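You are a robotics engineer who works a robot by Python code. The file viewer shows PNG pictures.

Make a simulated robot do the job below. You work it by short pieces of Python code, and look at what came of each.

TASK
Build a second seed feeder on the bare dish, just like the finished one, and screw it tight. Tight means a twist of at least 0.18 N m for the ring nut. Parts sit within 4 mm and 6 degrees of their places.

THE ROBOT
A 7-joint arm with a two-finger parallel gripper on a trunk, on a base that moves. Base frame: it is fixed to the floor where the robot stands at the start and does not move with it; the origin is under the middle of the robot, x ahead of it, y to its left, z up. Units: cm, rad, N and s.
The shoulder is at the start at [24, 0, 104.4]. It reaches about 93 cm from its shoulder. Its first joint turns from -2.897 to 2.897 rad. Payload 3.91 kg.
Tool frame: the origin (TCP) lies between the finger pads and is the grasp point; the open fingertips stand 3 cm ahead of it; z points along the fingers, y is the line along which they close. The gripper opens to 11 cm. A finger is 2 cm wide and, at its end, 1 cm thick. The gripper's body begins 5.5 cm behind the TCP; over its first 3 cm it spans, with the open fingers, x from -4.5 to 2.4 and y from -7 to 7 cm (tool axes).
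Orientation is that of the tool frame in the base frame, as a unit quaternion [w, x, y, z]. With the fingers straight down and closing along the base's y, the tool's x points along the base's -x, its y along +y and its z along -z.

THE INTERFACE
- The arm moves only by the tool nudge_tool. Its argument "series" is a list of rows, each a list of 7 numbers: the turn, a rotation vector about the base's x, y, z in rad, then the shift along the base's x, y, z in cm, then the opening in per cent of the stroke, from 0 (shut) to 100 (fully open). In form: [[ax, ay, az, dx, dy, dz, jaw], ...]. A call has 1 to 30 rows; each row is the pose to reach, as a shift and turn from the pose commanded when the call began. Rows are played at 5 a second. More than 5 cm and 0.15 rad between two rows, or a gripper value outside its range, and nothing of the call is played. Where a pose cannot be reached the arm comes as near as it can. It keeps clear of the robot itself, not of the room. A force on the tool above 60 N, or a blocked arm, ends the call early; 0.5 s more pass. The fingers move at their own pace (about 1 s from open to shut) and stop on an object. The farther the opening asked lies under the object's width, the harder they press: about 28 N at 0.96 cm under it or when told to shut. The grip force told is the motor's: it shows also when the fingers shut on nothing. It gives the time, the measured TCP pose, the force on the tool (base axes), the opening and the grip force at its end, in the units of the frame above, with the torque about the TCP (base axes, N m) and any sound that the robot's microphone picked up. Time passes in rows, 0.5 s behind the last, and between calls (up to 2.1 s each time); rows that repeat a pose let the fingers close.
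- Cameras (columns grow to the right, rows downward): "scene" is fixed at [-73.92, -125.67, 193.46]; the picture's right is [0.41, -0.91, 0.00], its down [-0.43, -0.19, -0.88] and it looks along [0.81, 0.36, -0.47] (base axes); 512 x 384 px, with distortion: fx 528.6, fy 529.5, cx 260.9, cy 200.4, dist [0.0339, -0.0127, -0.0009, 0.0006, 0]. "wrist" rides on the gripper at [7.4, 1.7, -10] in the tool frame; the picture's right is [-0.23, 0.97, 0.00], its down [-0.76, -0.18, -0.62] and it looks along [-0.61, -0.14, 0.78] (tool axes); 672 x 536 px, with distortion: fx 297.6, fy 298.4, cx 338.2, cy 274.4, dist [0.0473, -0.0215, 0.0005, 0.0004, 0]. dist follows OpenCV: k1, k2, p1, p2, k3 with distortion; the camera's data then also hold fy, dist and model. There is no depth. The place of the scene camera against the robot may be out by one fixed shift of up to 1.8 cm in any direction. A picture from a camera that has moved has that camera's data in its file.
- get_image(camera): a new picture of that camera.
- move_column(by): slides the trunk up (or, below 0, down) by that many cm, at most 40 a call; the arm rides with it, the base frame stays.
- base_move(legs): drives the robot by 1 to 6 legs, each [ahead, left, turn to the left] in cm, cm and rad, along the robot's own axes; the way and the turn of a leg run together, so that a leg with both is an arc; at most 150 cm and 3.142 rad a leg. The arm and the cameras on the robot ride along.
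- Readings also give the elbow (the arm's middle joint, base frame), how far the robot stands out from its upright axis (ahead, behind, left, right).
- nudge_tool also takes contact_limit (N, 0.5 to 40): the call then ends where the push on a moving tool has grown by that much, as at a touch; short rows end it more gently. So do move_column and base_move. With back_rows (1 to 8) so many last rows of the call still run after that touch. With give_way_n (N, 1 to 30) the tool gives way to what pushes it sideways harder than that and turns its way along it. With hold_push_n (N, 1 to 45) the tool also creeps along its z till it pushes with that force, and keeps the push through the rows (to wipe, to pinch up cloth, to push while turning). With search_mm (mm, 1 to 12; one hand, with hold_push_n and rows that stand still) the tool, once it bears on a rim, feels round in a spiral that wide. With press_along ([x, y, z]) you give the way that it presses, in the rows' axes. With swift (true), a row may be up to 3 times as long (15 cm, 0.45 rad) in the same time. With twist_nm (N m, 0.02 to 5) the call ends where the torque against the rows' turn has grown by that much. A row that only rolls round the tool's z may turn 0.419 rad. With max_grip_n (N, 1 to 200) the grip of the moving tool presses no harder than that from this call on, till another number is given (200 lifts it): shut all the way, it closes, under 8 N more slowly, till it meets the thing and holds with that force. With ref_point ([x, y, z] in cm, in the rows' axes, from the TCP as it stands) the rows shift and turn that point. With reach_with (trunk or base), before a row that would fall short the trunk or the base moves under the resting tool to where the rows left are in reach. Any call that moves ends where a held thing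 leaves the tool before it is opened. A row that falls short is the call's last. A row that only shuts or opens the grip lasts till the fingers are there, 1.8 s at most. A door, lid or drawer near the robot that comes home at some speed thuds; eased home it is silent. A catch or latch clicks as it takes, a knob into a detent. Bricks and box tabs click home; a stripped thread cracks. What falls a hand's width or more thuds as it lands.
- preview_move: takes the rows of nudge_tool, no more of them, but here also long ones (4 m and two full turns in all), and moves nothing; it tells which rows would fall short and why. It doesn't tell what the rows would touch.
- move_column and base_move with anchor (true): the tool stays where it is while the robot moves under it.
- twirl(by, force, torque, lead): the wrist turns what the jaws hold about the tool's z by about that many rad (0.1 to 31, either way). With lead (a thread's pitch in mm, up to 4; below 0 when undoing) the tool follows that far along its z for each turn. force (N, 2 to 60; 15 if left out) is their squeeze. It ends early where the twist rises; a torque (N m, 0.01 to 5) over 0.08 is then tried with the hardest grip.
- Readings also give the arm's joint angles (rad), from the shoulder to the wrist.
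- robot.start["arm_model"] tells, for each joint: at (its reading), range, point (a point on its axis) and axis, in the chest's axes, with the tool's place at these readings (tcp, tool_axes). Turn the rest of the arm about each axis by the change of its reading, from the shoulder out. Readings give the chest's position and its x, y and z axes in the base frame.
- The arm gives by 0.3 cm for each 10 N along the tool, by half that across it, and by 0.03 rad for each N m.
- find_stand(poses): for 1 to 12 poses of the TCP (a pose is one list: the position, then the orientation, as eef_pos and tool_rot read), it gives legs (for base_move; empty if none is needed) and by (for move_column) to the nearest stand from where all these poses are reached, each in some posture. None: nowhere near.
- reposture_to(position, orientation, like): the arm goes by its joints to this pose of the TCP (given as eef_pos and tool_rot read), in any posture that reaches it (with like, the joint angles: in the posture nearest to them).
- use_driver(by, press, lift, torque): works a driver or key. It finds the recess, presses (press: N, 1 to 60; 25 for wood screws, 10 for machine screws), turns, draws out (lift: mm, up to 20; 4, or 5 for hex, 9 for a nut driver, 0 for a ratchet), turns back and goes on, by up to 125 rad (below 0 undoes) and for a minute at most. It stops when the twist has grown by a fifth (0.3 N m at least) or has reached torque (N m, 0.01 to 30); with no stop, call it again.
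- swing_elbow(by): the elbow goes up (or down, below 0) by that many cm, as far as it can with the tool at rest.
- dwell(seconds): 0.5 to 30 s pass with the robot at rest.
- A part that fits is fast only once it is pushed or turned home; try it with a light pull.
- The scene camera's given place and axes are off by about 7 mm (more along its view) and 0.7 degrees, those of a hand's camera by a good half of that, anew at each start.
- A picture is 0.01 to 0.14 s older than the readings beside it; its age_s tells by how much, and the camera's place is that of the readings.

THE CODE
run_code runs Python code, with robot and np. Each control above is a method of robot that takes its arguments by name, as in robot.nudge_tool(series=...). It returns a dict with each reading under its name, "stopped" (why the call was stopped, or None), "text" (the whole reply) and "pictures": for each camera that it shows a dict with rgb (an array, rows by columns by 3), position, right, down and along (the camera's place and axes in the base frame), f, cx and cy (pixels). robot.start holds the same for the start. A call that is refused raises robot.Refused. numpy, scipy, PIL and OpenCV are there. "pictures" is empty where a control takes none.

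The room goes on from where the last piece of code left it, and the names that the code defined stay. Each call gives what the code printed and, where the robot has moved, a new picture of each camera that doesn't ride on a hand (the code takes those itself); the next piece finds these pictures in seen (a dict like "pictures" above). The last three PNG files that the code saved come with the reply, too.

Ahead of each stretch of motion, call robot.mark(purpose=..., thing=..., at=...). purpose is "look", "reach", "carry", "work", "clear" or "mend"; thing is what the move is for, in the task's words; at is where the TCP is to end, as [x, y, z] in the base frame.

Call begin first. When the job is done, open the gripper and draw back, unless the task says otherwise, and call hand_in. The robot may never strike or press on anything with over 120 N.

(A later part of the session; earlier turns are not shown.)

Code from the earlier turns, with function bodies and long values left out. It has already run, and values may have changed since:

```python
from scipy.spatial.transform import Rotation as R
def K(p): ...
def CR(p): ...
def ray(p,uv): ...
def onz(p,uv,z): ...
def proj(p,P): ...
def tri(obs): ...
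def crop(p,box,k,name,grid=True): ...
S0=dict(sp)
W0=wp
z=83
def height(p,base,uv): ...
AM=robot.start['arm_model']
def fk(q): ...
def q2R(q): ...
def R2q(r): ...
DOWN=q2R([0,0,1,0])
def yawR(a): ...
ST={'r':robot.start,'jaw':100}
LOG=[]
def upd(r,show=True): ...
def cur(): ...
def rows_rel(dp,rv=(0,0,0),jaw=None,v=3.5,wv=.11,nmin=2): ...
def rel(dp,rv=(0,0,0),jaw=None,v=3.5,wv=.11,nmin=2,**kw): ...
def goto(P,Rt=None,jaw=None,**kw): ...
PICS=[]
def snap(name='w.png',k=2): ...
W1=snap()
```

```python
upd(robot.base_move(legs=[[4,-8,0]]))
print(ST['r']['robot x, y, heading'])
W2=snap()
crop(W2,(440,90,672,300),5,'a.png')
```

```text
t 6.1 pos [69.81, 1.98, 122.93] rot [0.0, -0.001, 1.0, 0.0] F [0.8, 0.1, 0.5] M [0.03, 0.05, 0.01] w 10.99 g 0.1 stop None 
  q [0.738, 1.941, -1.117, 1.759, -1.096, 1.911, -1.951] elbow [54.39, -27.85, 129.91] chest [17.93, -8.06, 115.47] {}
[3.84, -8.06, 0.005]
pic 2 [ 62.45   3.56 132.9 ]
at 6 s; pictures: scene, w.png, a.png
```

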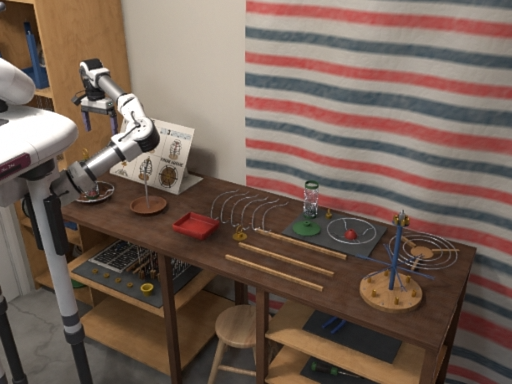

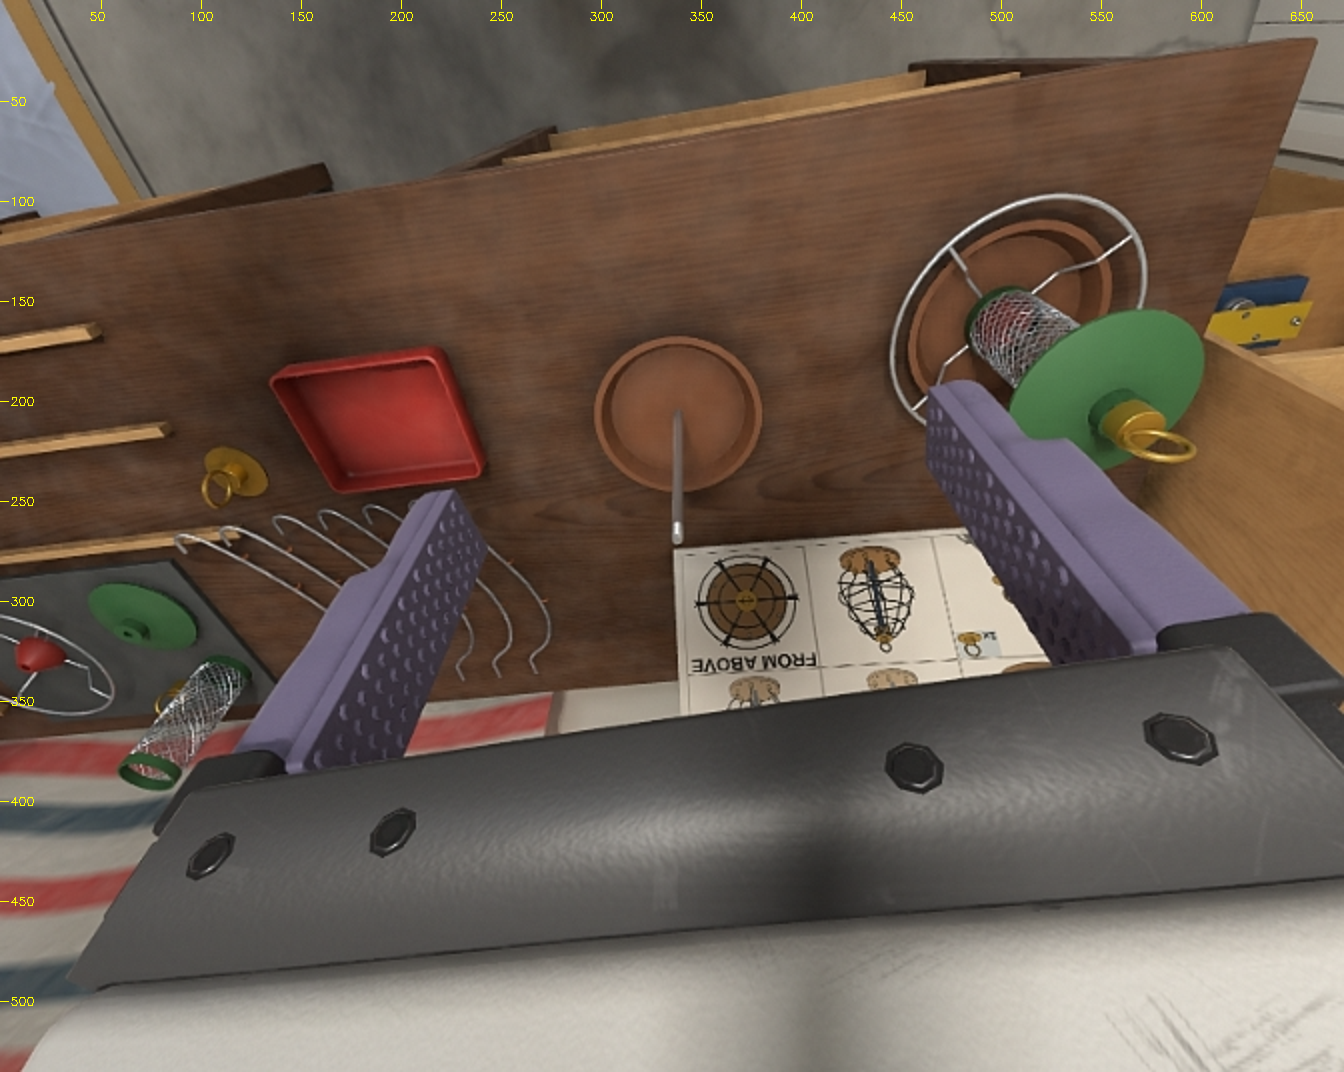

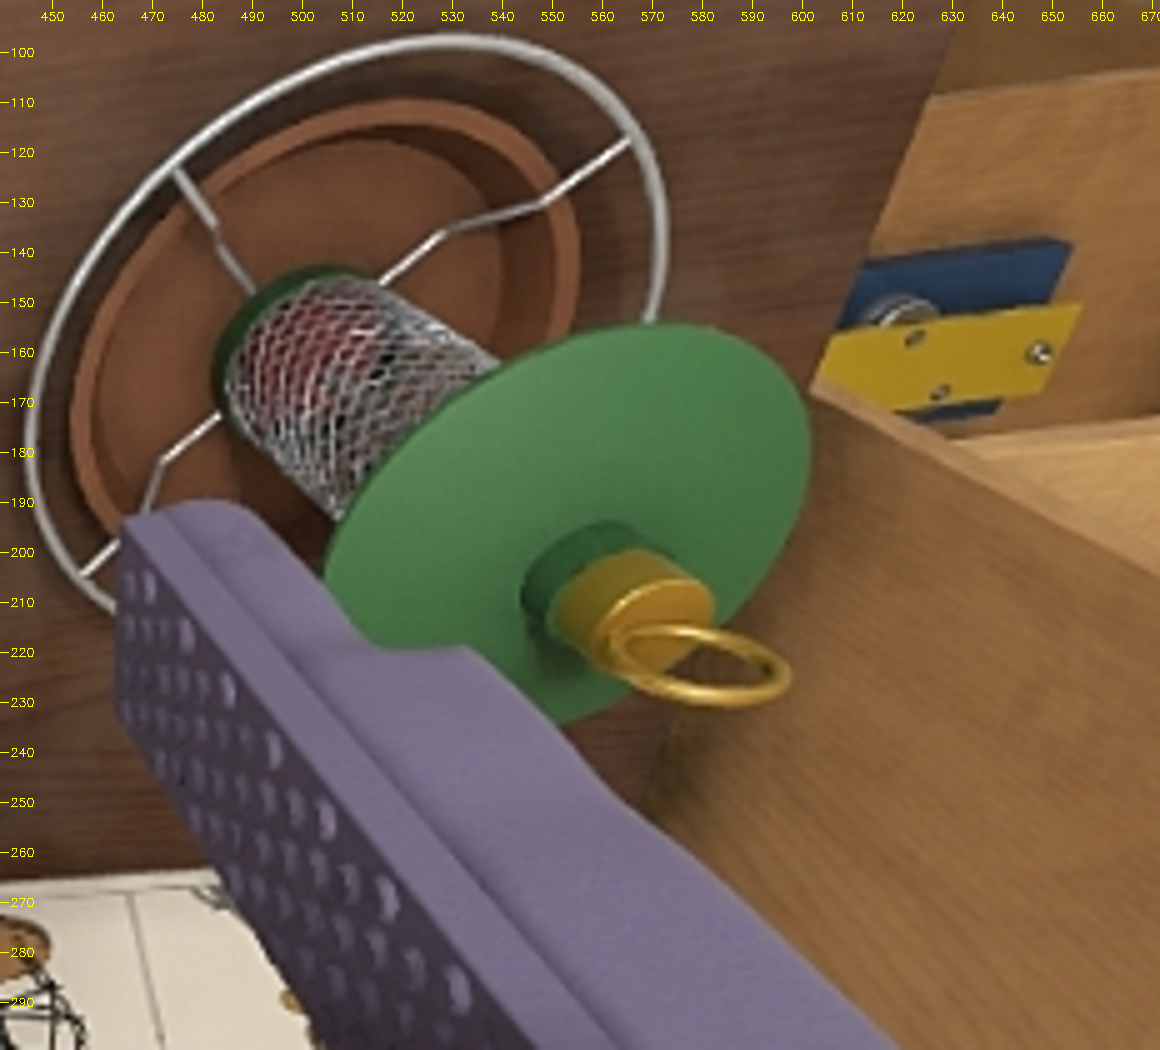

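```python
# an arc leg: compensate for the turn during the leg
th=-0.09; d=np.array([20.0,-40.0]); c,s_=np.cos(-th/2),np.sin(-th/2)
leg=[c*d[0]-s_*d[1], s_*d[0]+c*d[1]]
print(leg)
upd(robot.base_move(legs=[[leg[0]-0.5,leg[1],th]]))
print(ST['r']['robot x, y, heading'])
W3=snap()
```

```text
[np.float64(21.77914597846326), np.float64(-39.059810553160496)]
t 9.7 pos [90.09, -43.34, 122.93] rot [0.0, 0.043, 0.999, -0.001] F [-0.8, 0.5, -0.2] M [-0.01, 0.0, -0.02] w 10.99 g 0.1 stop None 
  q [0.738, 1.939, -1.117, 1.759, -1.096, 1.911, -1.951] elbow [72.11, -71.76, 129.78] chest [37.54, -48.83, 115.49] {}
[23.82, -47.65, -0.086]
pic 3 [ 82.93 -41.08 132.88]
at 10 s; pictures: scene, w.png
```

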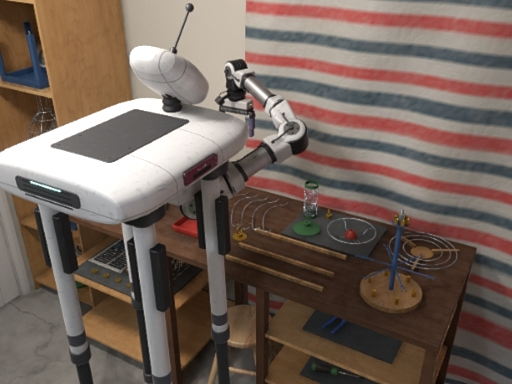

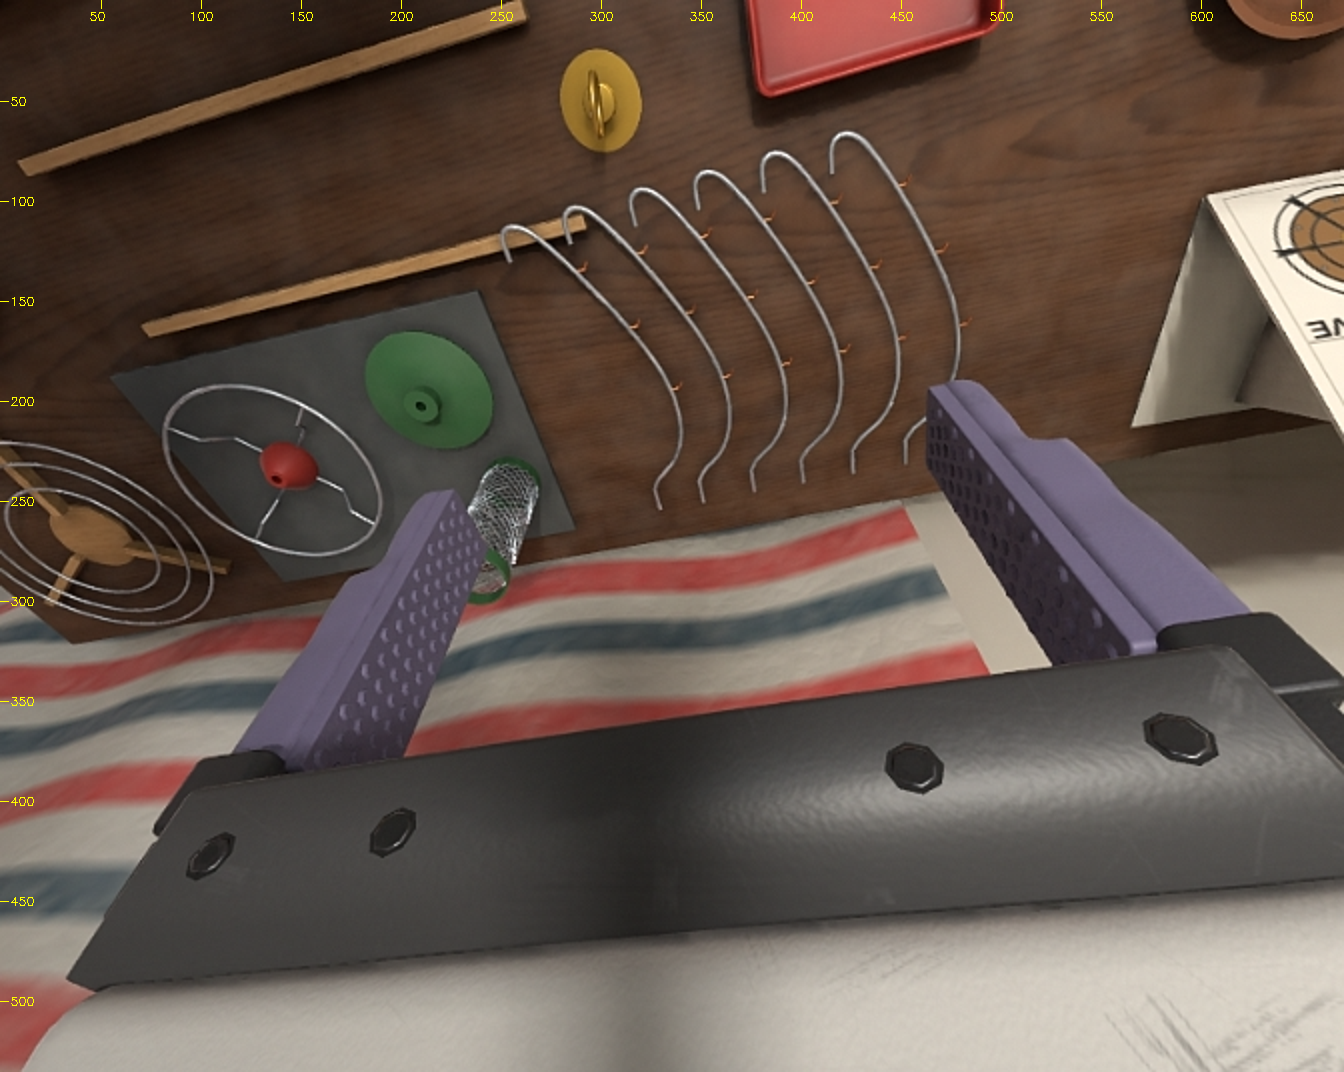

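```python
crop(W3,(70,155,280,310),6,'a.png')
crop(W2,(0,270,135,400),8,'b.png')
crop(W2,(290,160,390,280),9,'c.png')
```

```text
at 10 s; pictures: a.png, b.png, c.png
```

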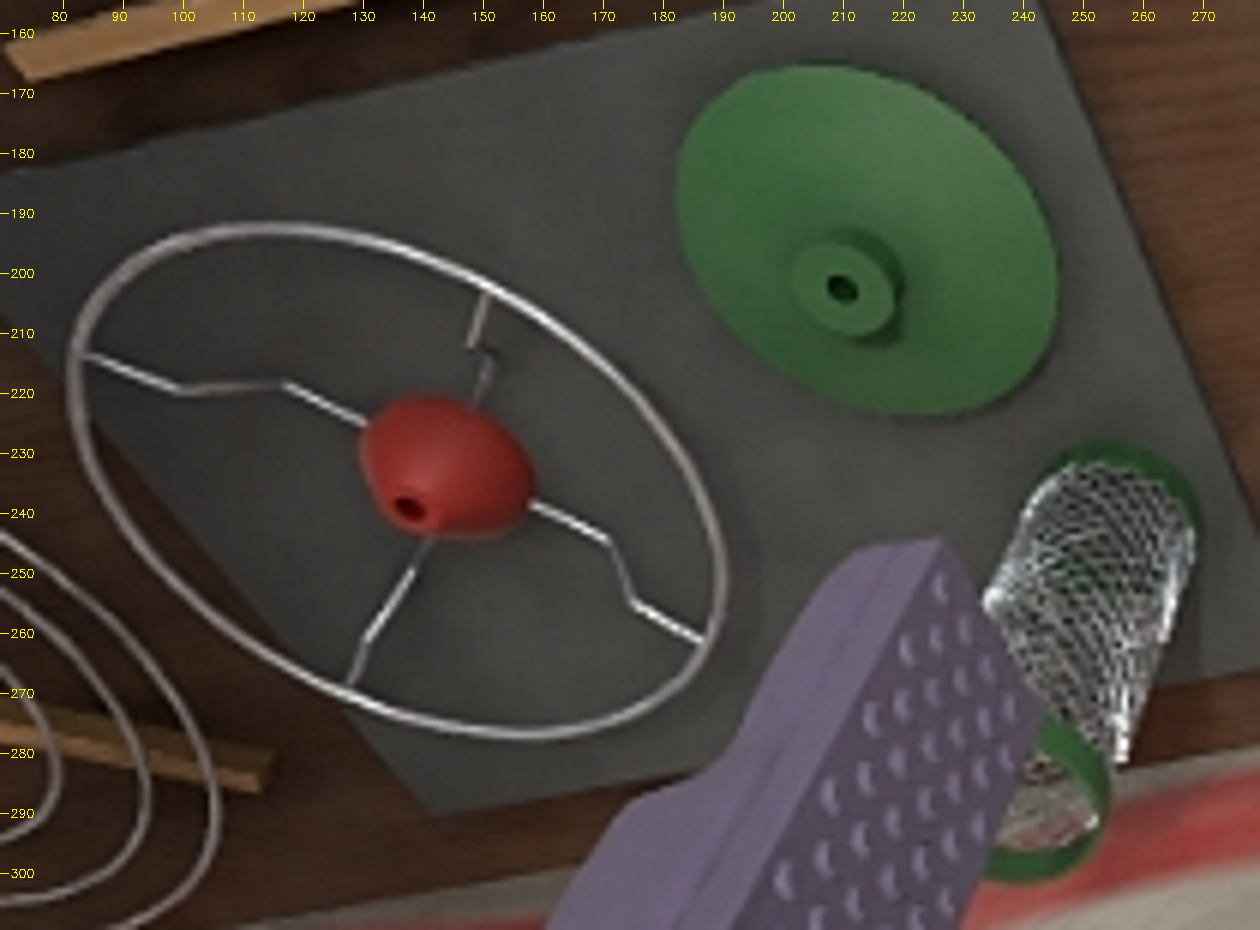

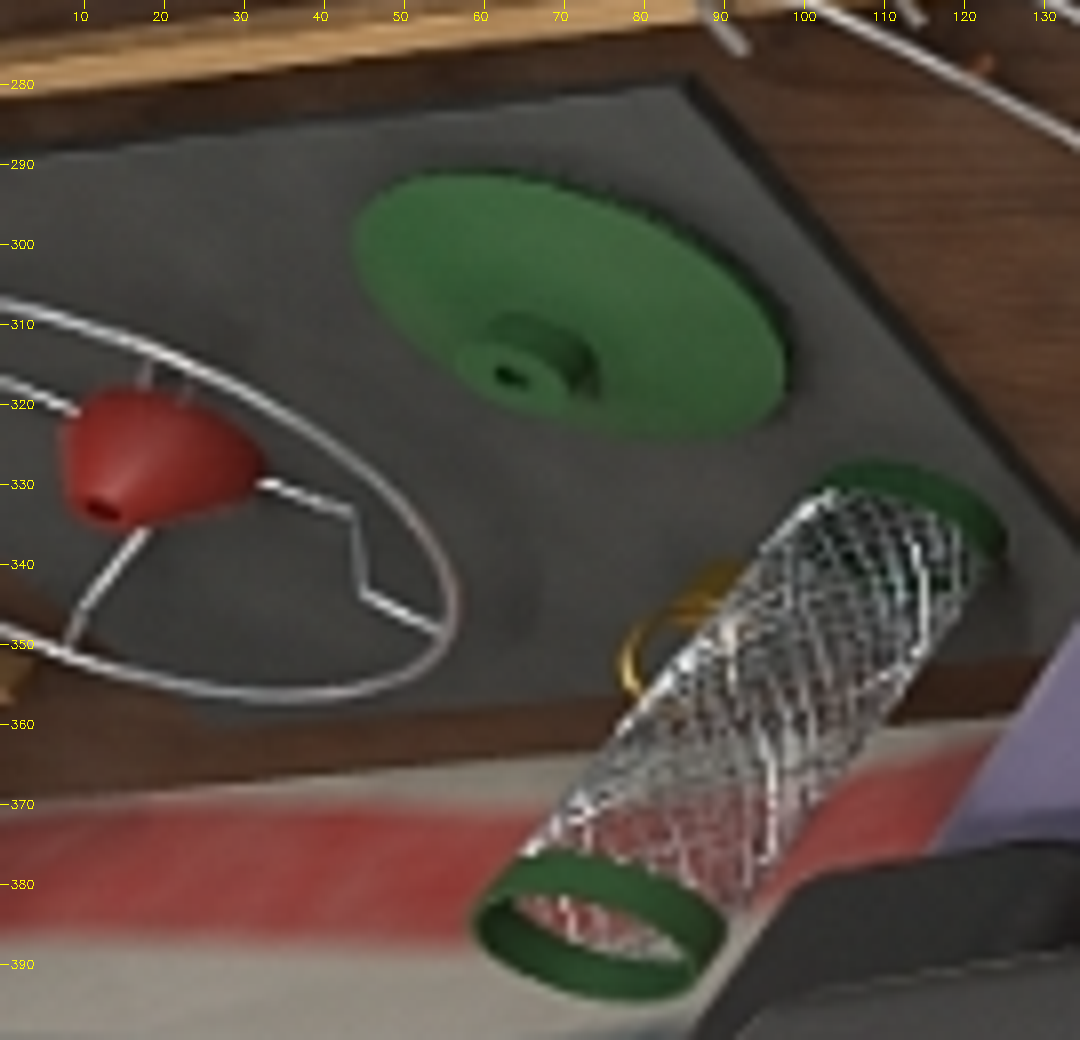

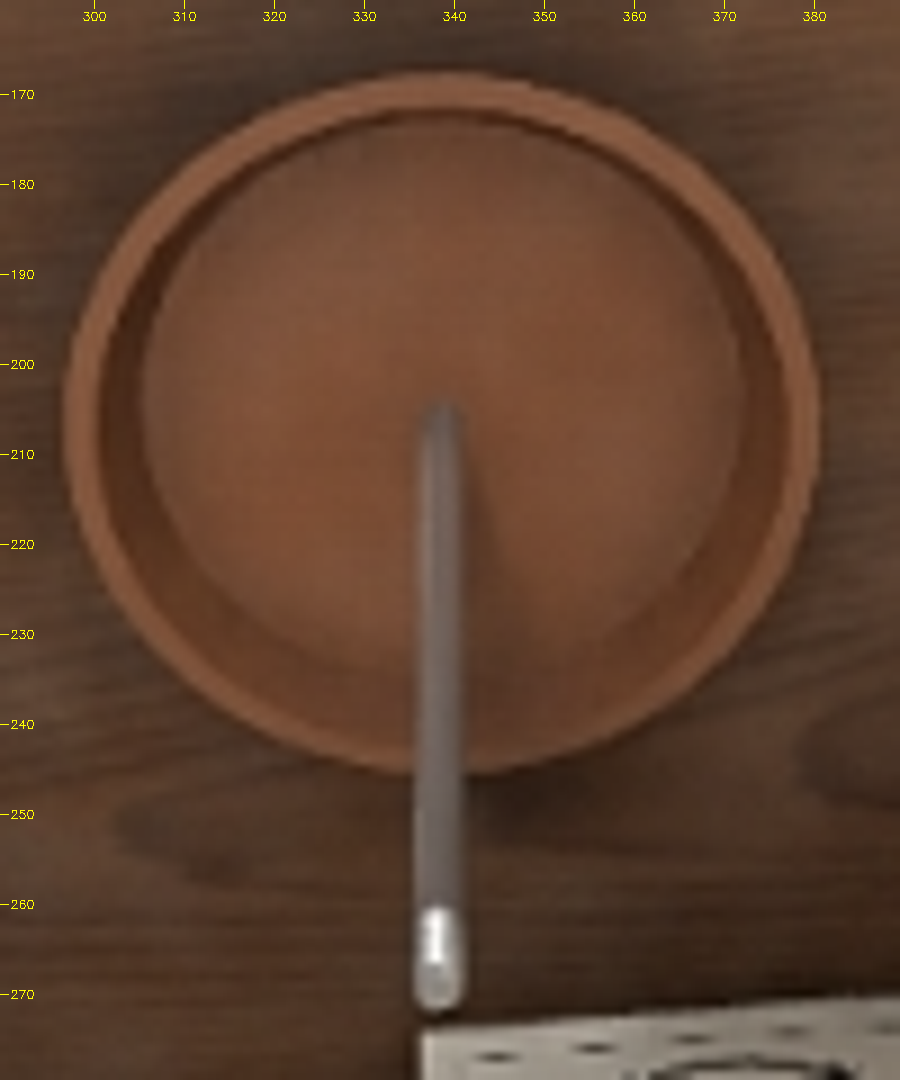

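```python
OBS={
'rodbase':{0:(259.5,359.5),1:(303.7,232.7),2:(338.6,205.6)},
'rodtop':{1:(291.9,300.0),2:(338.1,269.3)},
'roofhole':{1:(48.0,333.5),2:(63.3,316.4),3:(209.9,202.6)},
'conehole':{2:(12.3,333.0),3:(137.6,239.0)},
'L_low':{1:(30.5,348.0),2:(43.5,333.6),3:(170.8,244.6)},
'L_up':{1:(32.0,358),2:(45.0,343.8),3:(175.3,255)},
'L_ring':{1:(42.3,362.5),2:(55.3,348.8),3:(187.5,261.8)},
'F_ring':{2:(8.0,351.5),3:(127.5,270.2)},
'N_ring':{1:(5.3,330.3),2:(18.3,313.7),3:(151,202.4)},
'matc':{1:(68.3,297.6),2:(85,279.2),3:(238.5,145.5)},
}
for k,o in OBS.items(): print(k,*tri([(PICS[i],uv) for i,uv in o.items()]))
for n,uv in [('R_ring',(82.5,213.3)),('R_up',(100,219.7)),('N_up',(148,212.3)),('F_up',(130.6,261))]: print(n,onz(W3,uv,84))
for uv in [(296.5,206),(380.7,206),(338,167.5),(342,245.5),(300.6,206),(377,206)]: print(onz(W2,uv,83.3))
for uv in [(305.3,204),(372,204)]: print(onz(W2,uv,81.6))
print('fin')
for a,b in [((419.5,162),(474.3,123)),((504,158),(566.5,117.3)),((410.7,233.7),(455,205.3)),((488.8,168.7),(547.8,130.5)),((473.5,172.3),(528.5,136.3)),((426,212),(472,182))]:
    print(*tri([(W1,a),(W2,b)]))
```

```text
rodbase [86.451 -1.84  81.649] [0.14, 0.05, 0.16]
rodtop [ 87.151  -2.204 100.015] [0.06, 0.06]
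roofhole [ 97.821 -69.337  84.246] [0.21, 0.1, 0.15]
conehole [100.201 -86.78   83.741] [0.08, 0.08]
L_low [104.347 -83.965  80.992] [0.19, 0.11, 0.13]
L_up [105.761 -82.723  83.368] [0.23, 0.12, 0.18]
L_ring [107.803 -81.278  83.616] [0.26, 0.16, 0.17]
F_ring [105.627 -93.72   83.973] [0.11, 0.11]
N_ring [ 94.905 -79.177  83.834] [0.23, 0.13, 0.23]
matc [ 91.642 -61.379  80.249] [0.19, 0.17, 0.09]
R_ring [ 92.733 -91.944  84.   ]
R_up [ 94.673 -90.031  84.   ]
N_up [ 96.055 -80.941  84.   ]
F_up [103.821 -91.491  84.   ]
[83.97  -9.188 83.3  ]
[87.407  5.55  83.3  ]
[79.011 -0.369 83.3  ]
[94.015 -3.061 83.3  ]
[84.135 -8.471 83.3  ]
[87.254  4.904 83.3  ]
[84.694 -7.915 81.6  ]
[87.498  4.109 81.6  ]
fin
[77.34  21.006 83.152] [0.07, 0.07]
[79.872 34.221 83.03 ] [0.0, 0.0]
[90.648 18.595 82.842] [0.05, 0.05]
[81.401 32.288 82.367] [0.01, 0.01]
[82.313 30.557 80.434] [0.02, 0.02]
[88.049 22.151 80.462] [0.02, 0.02]
at 10 s; pictures: none, as the robot has not moved
```

```python
S1=robot.get_image(camera='scene')['pictures']['scene']
crop(S1,(200,50,320,170),8,'a.png')
def ori(yaw,tilt): return yawR(yaw)*R.from_rotvec([0,tilt,0])
def path_rows(f,n,jaw=None,ease=(True,True)):
    # f(s)->(P,R) absolute; rows relative to f(0)
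    p0,r0=f(0);j0=ST['jaw'];j1=j0 if jaw is None else jaw
    u=np.arange(1,n+1)/n; s=.4*u+.6*(3*u*u-2*u**3);rows=[]
    for k in np.clip(s,0,1):
        p,r=f(k);rows.append([*map(float,(r*r0.inv()).as_rotvec()),*map(float,p-p0),float(j0+(j1-j0)*k)])
    return rows
a=np.radians(125.6);u_=np.array([np.cos(a),np.sin(a),0]);T=np.radians(35)
yawP=a-2*np.pi
Rg=ori(yawP,T);print(Rg.as_matrix())
G=np.array([100.2,-86.6,80.8])+5.2*u_+[0,0,1.0]-3*Rg.as_matrix()[:,2]
pre=G-8*Rg.as_matrix()[:,2]+np.array([0,0,3]);print(G,pre)
p0,r0=cur()
def f(s): return p0+(pre-p0)*np.array([s,s,s**1.5]),ori(-0.086+(yawP+0.086)*s,T*s**2)
rows=[]
for k in np.linspace(0,1,13)[1:]:
    p,r=f(k);rows.append([*(r*f(0)[1].inv()).as_rotvec(),*(p-p0),100])
p=G;rows.append([*(Rg*f(0)[1].inv()).as_rotvec(),*(p-p0),100])
print(robot.preview_move(series=np.array(rows).tolist()))
```

```text
[[ 0.477 -0.813  0.334]
 [-0.666 -0.582 -0.466]
 [ 0.574  0.    -0.819]]
[ 96.171 -80.973  84.257] [ 93.5   -77.242  93.811]
{'stopped': None, 'text': 'would fall short: row 10, 11, 12, 13 (row 10: joint 7 at its end (1 is at the shoulder); short by 1.7 cm and 2.426 rad; another posture of the arm reaches the last pose; with reach_with the robot looks for a place from which the rows are in reach)', 'would fall short': 'row 10, 11, 12, 13 (row 10: joint 7 at its end (1 is at the shoulder); short by 1.7 cm and 2.426 rad; another posture of the arm reaches the last pose; with reach_with the robot looks for a place from which the rows are in reach)', 'pictures': {}}
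at 10 s; pictures: scene, a.png
```

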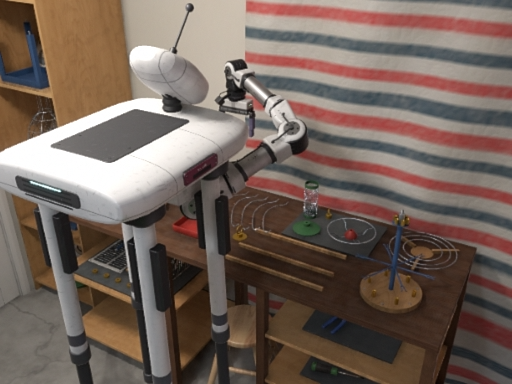

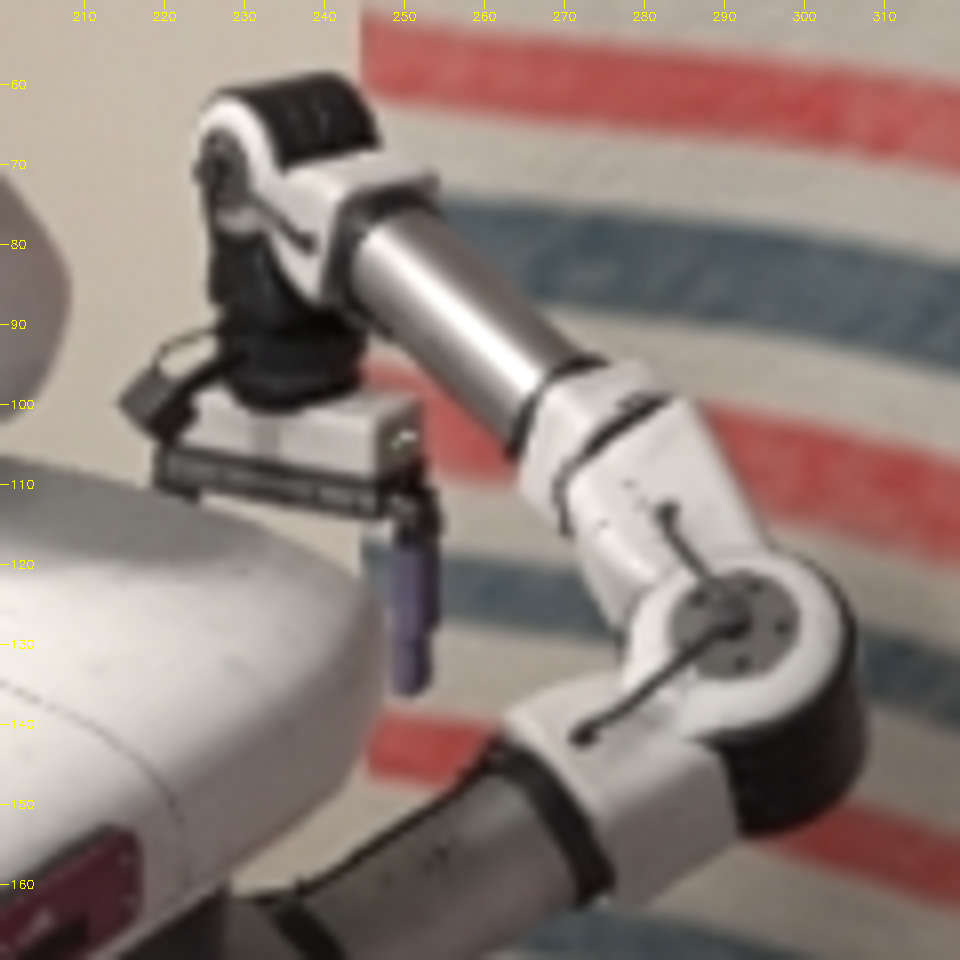

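```python
def play(f,n,jaw=None,**kw):
    rows=path_rows(f,n,jaw)
    r=robot.nudge_tool(series=rows,**kw)
    if jaw is not None: ST['jaw']=jaw
    return upd(r)
fA=lambda s:f(0.72*s)
print(robot.preview_move(series=path_rows(fA,27))['text'])
play(fA,27,jaw=60)
W4=snap()
fB=lambda s:f(0.72+0.28*s)
print(robot.preview_move(series=path_rows(fB,12))['text'])
```

```text
every row is in reach
t 15.6 pos [92.54, -67.85, 105.23] rot [-0.015, 0.984, 0.083, 0.159] F [-0.6, 0.0, -0.7] M [-0.02, -0.01, 0.03] w 6.61 g 0.2 stop None 
  q [1.419, 1.883, -1.515, 2.023, -1.377, 1.185, 0.37] elbow [53.48, -83.38, 126.81] chest [37.64, -48.87, 115.56] {}
pic 4 [ 96.7  -68.96 117.03]
every row is in reach
at 16 s; pictures: scene, w.png
```

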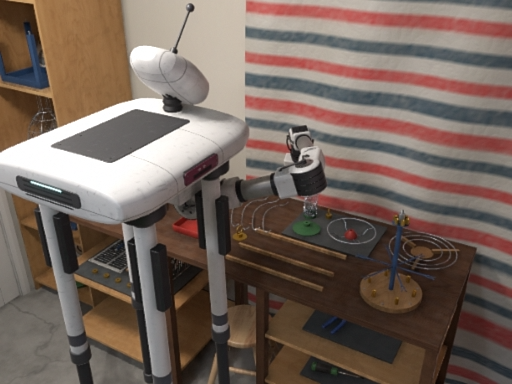

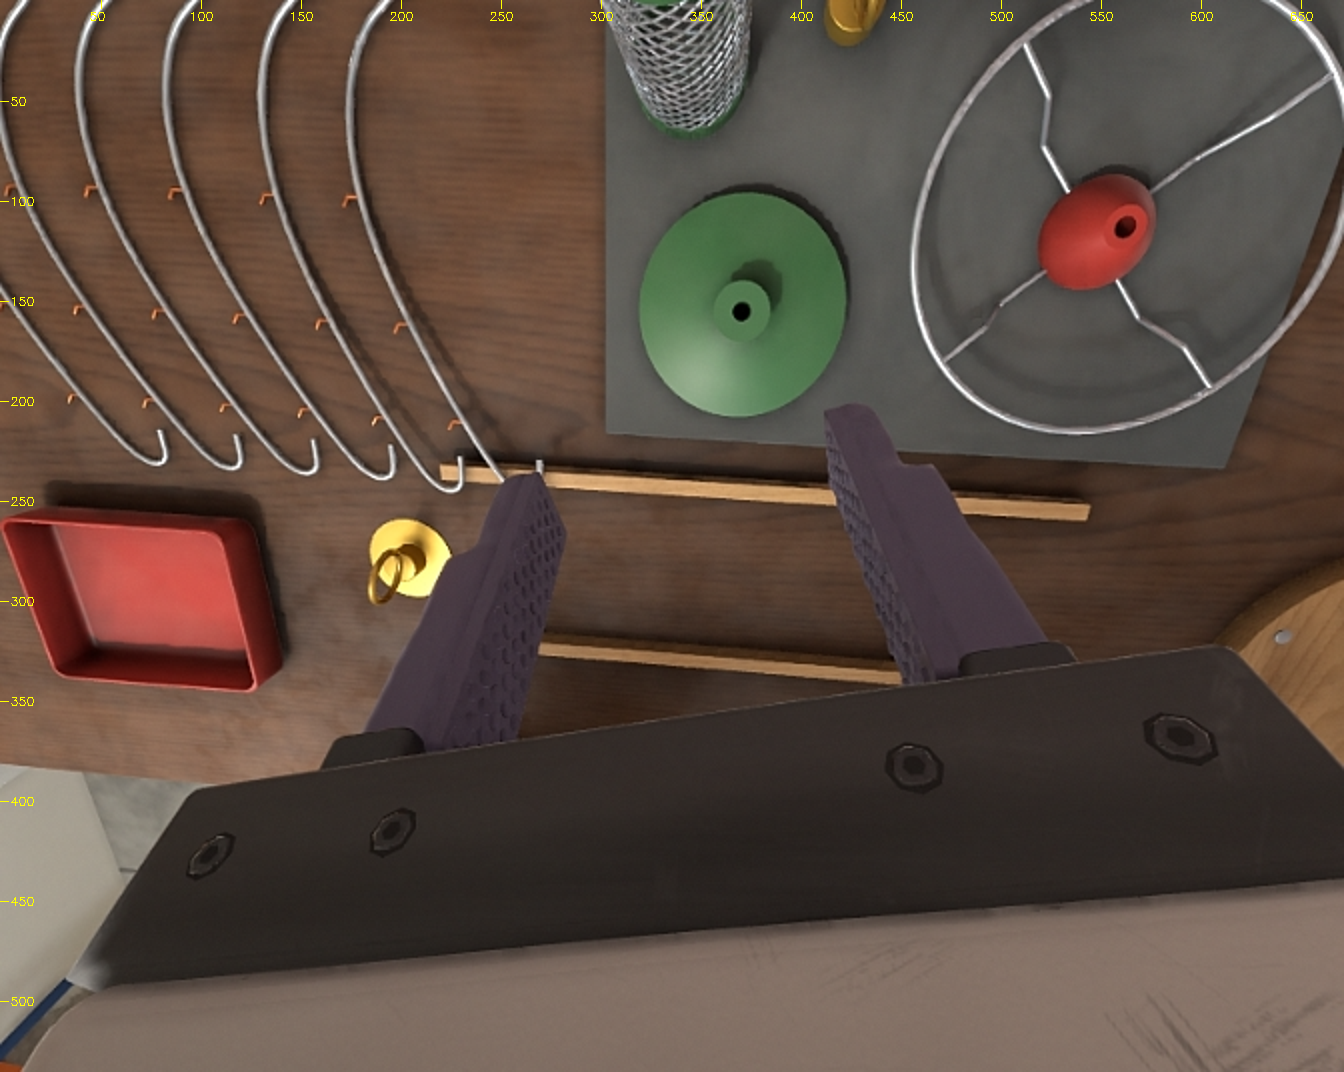

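```python
play(fB,12,jaw=30)
W5=snap()
crop(W4,(445,0,672,225),5,'a.png')
crop(W4,(290,0,450,225),5,'b.png')
```

```text
t 18.7 pos [93.45, -77.31, 93.71] rot [0.137, 0.848, -0.436, 0.268] F [0.2, -0.1, 0.6] M [-0.01, -0.04, 0.04] w 3.22 g 0.0 stop None 
  q [1.316, 1.817, -1.861, 2.056, -2.126, 1.26, 1.773] elbow [56.78, -83.98, 123.21] chest [37.64, -48.86, 115.56] {}
pic 5 [ 92.14 -78.68 106.26]
at 19 s; pictures: scene, w.png, a.png, b.png
```

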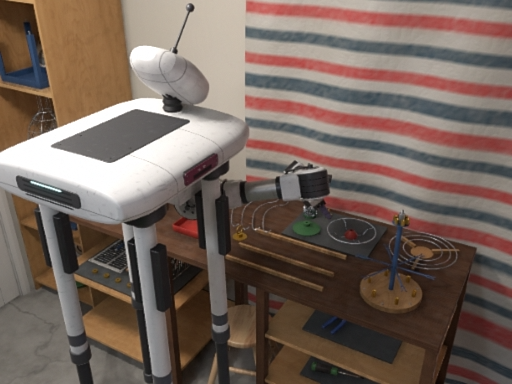

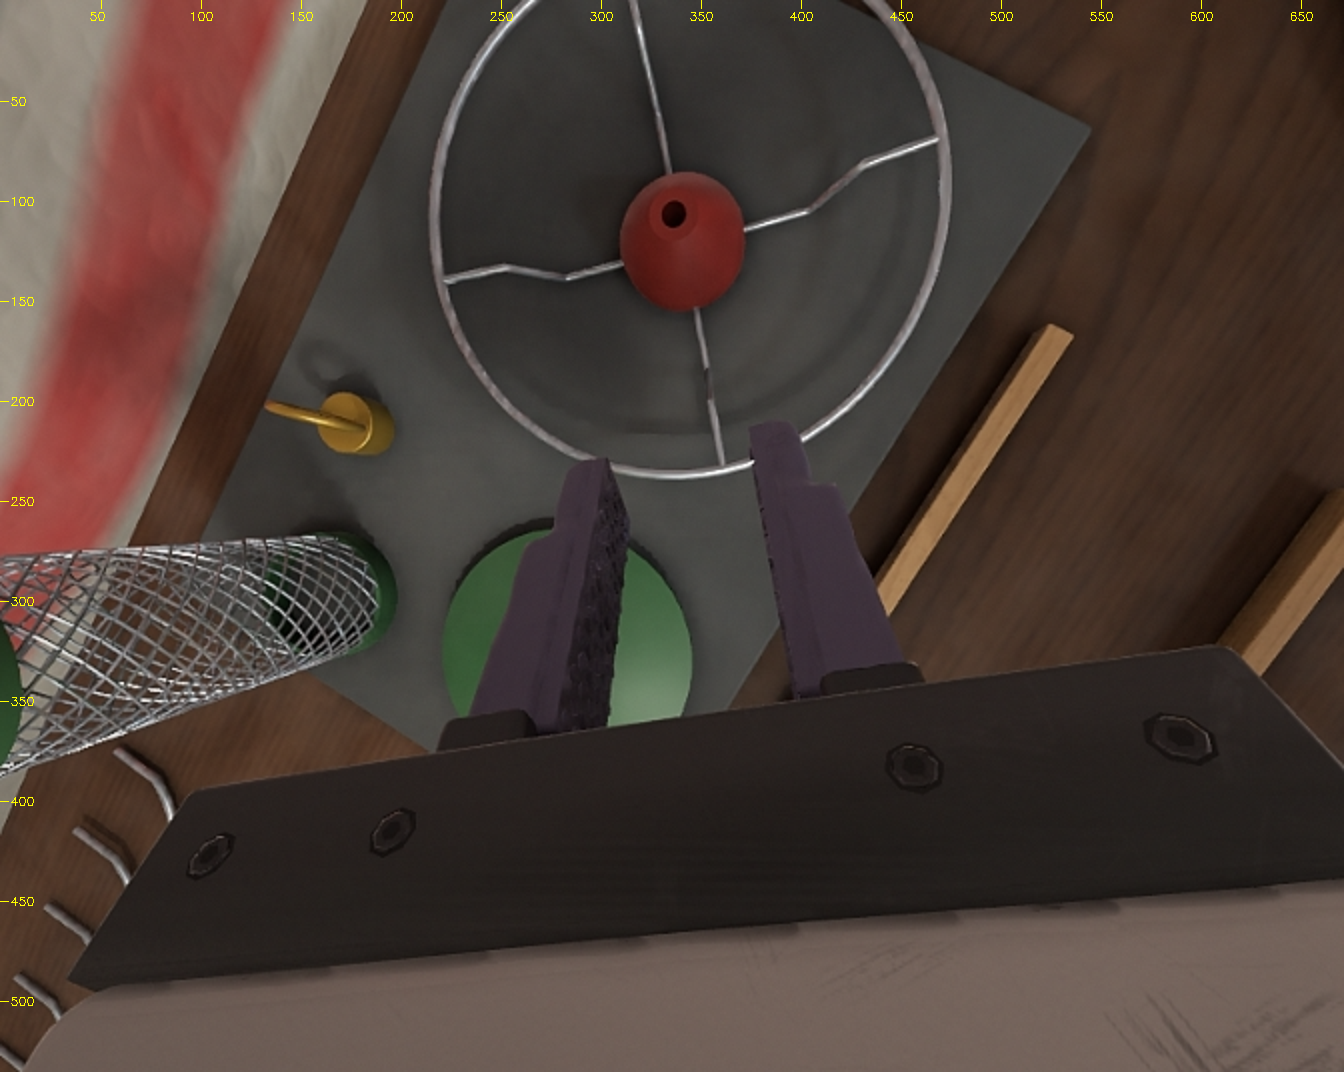

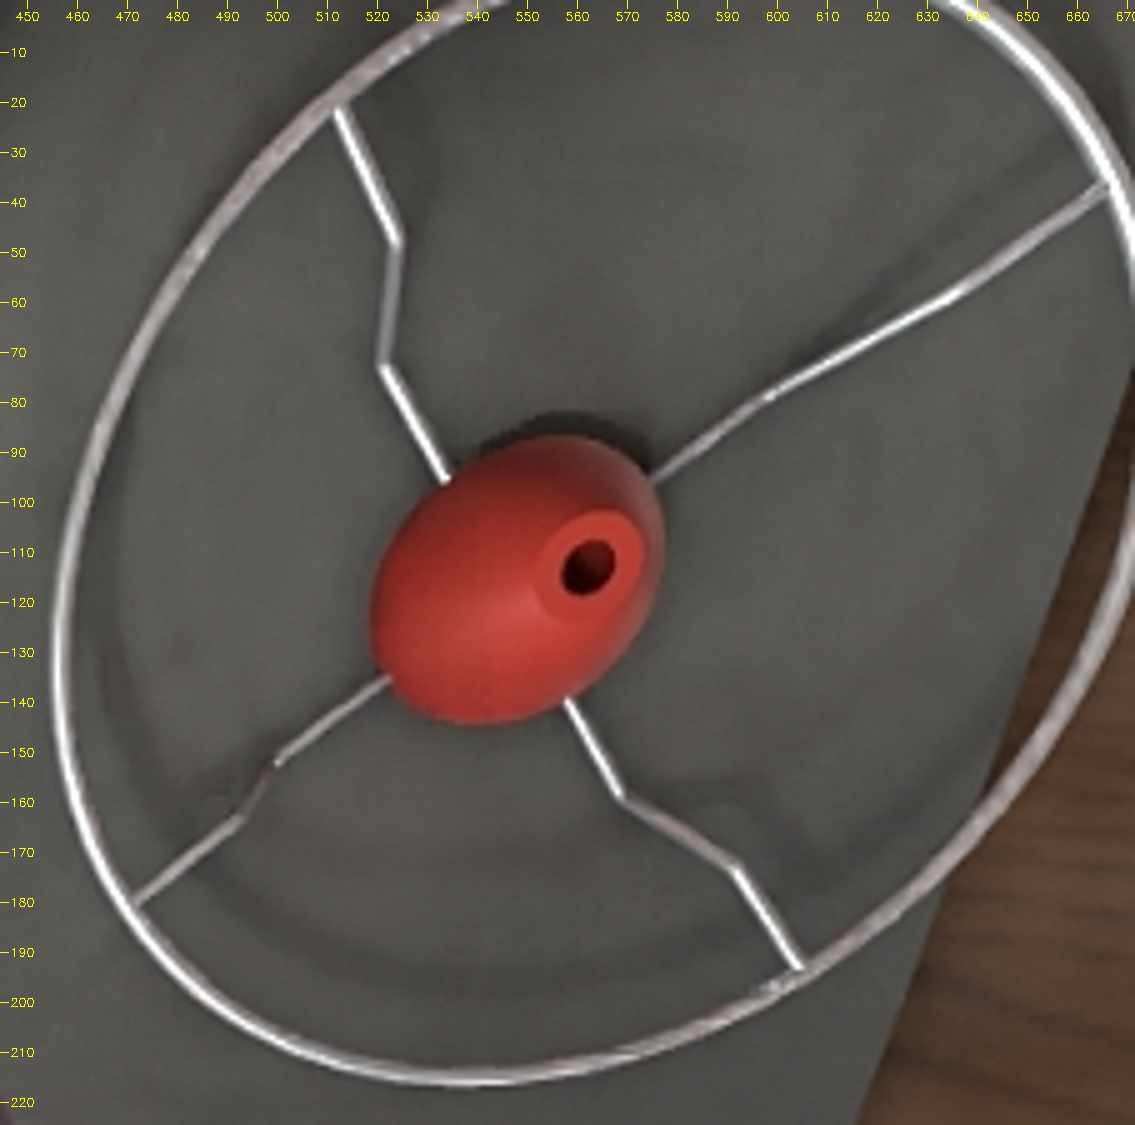

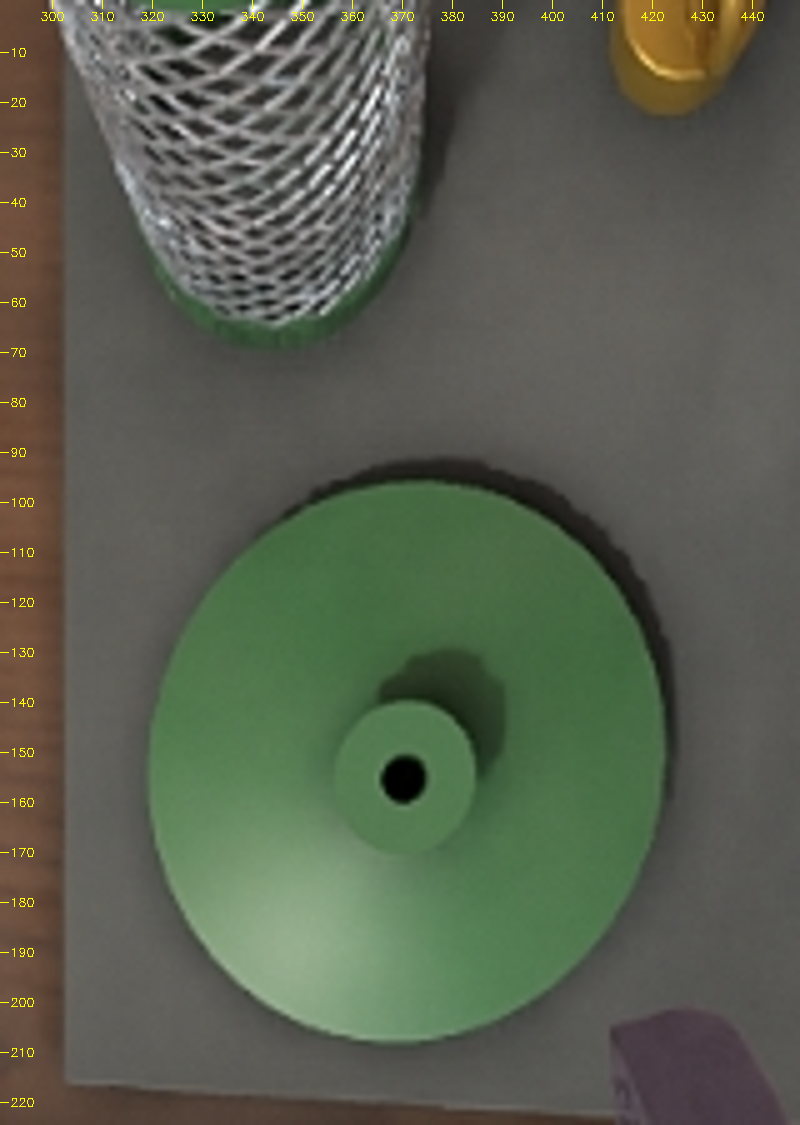

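```python
crop(W5,(205,50,485,260),5,'a.png')
crop(W5,(120,170,220,250),10,'b.png')
crop(W5,(470,40,570,200),6,'c.png')
for p in PICS:
    r=p['r'];Rt=q2R(r['tool_rot']);pf,Rf=fk(r['joint angles']);C=np.array(r['chest axes']).T
    print('cam in tool',Rt.inv().apply(p['position']-r['eef_pos']),(Rt.inv()*R.from_matrix(CR(p))).as_rotvec(),'fk-eef',C@pf+r['chest position']-r['eef_pos'],r['chest axes'][0], (R.from_matrix(C@Rf)*Rt.inv()).as_rotvec())
```

```text
cam in tool [  7.28   1.64 -10.08] [-0.48  -0.603  1.724] fk-eef [0.1   0.056 0.118] [1.0, 0.0, 0.0] [-0.001  0.001 -0.001]
cam in tool [  7.49    1.85  -10.076] [-0.477 -0.602  1.722] fk-eef [-0.122  0.033 -0.024] [1.0, 0.0, 0.0] [-0.002  0.002  0.   ]
cam in tool [ 7.357  1.595 -9.97 ] [-0.477 -0.604  1.725] fk-eef [-0.028  0.022  0.035] [1.0, 0.0016, -0.0003] [ 0.    -0.001 -0.001]
cam in tool [ 7.327  1.617 -9.954] [-0.48  -0.601  1.725] fk-eef [-0.01  -0.013  0.03 ] [0.9963, -0.086, 0.0003] [ 0.003  0.    -0.   ]
cam in tool [ 7.436  1.756 -9.97 ] [-0.481 -0.605  1.723] fk-eef [0.101 0.075 0.045] [0.9963, -0.0862, 0.0] [-0.001  0.002  0.001]
cam in tool [  7.494   1.846 -10.076] [-0.477 -0.601  1.724] fk-eef [0.046 0.069 0.236] [0.9963, -0.0862, 0.0] [-0.001 -0.    -0.001]
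at 19 s; pictures: a.png, b.png, c.png
```

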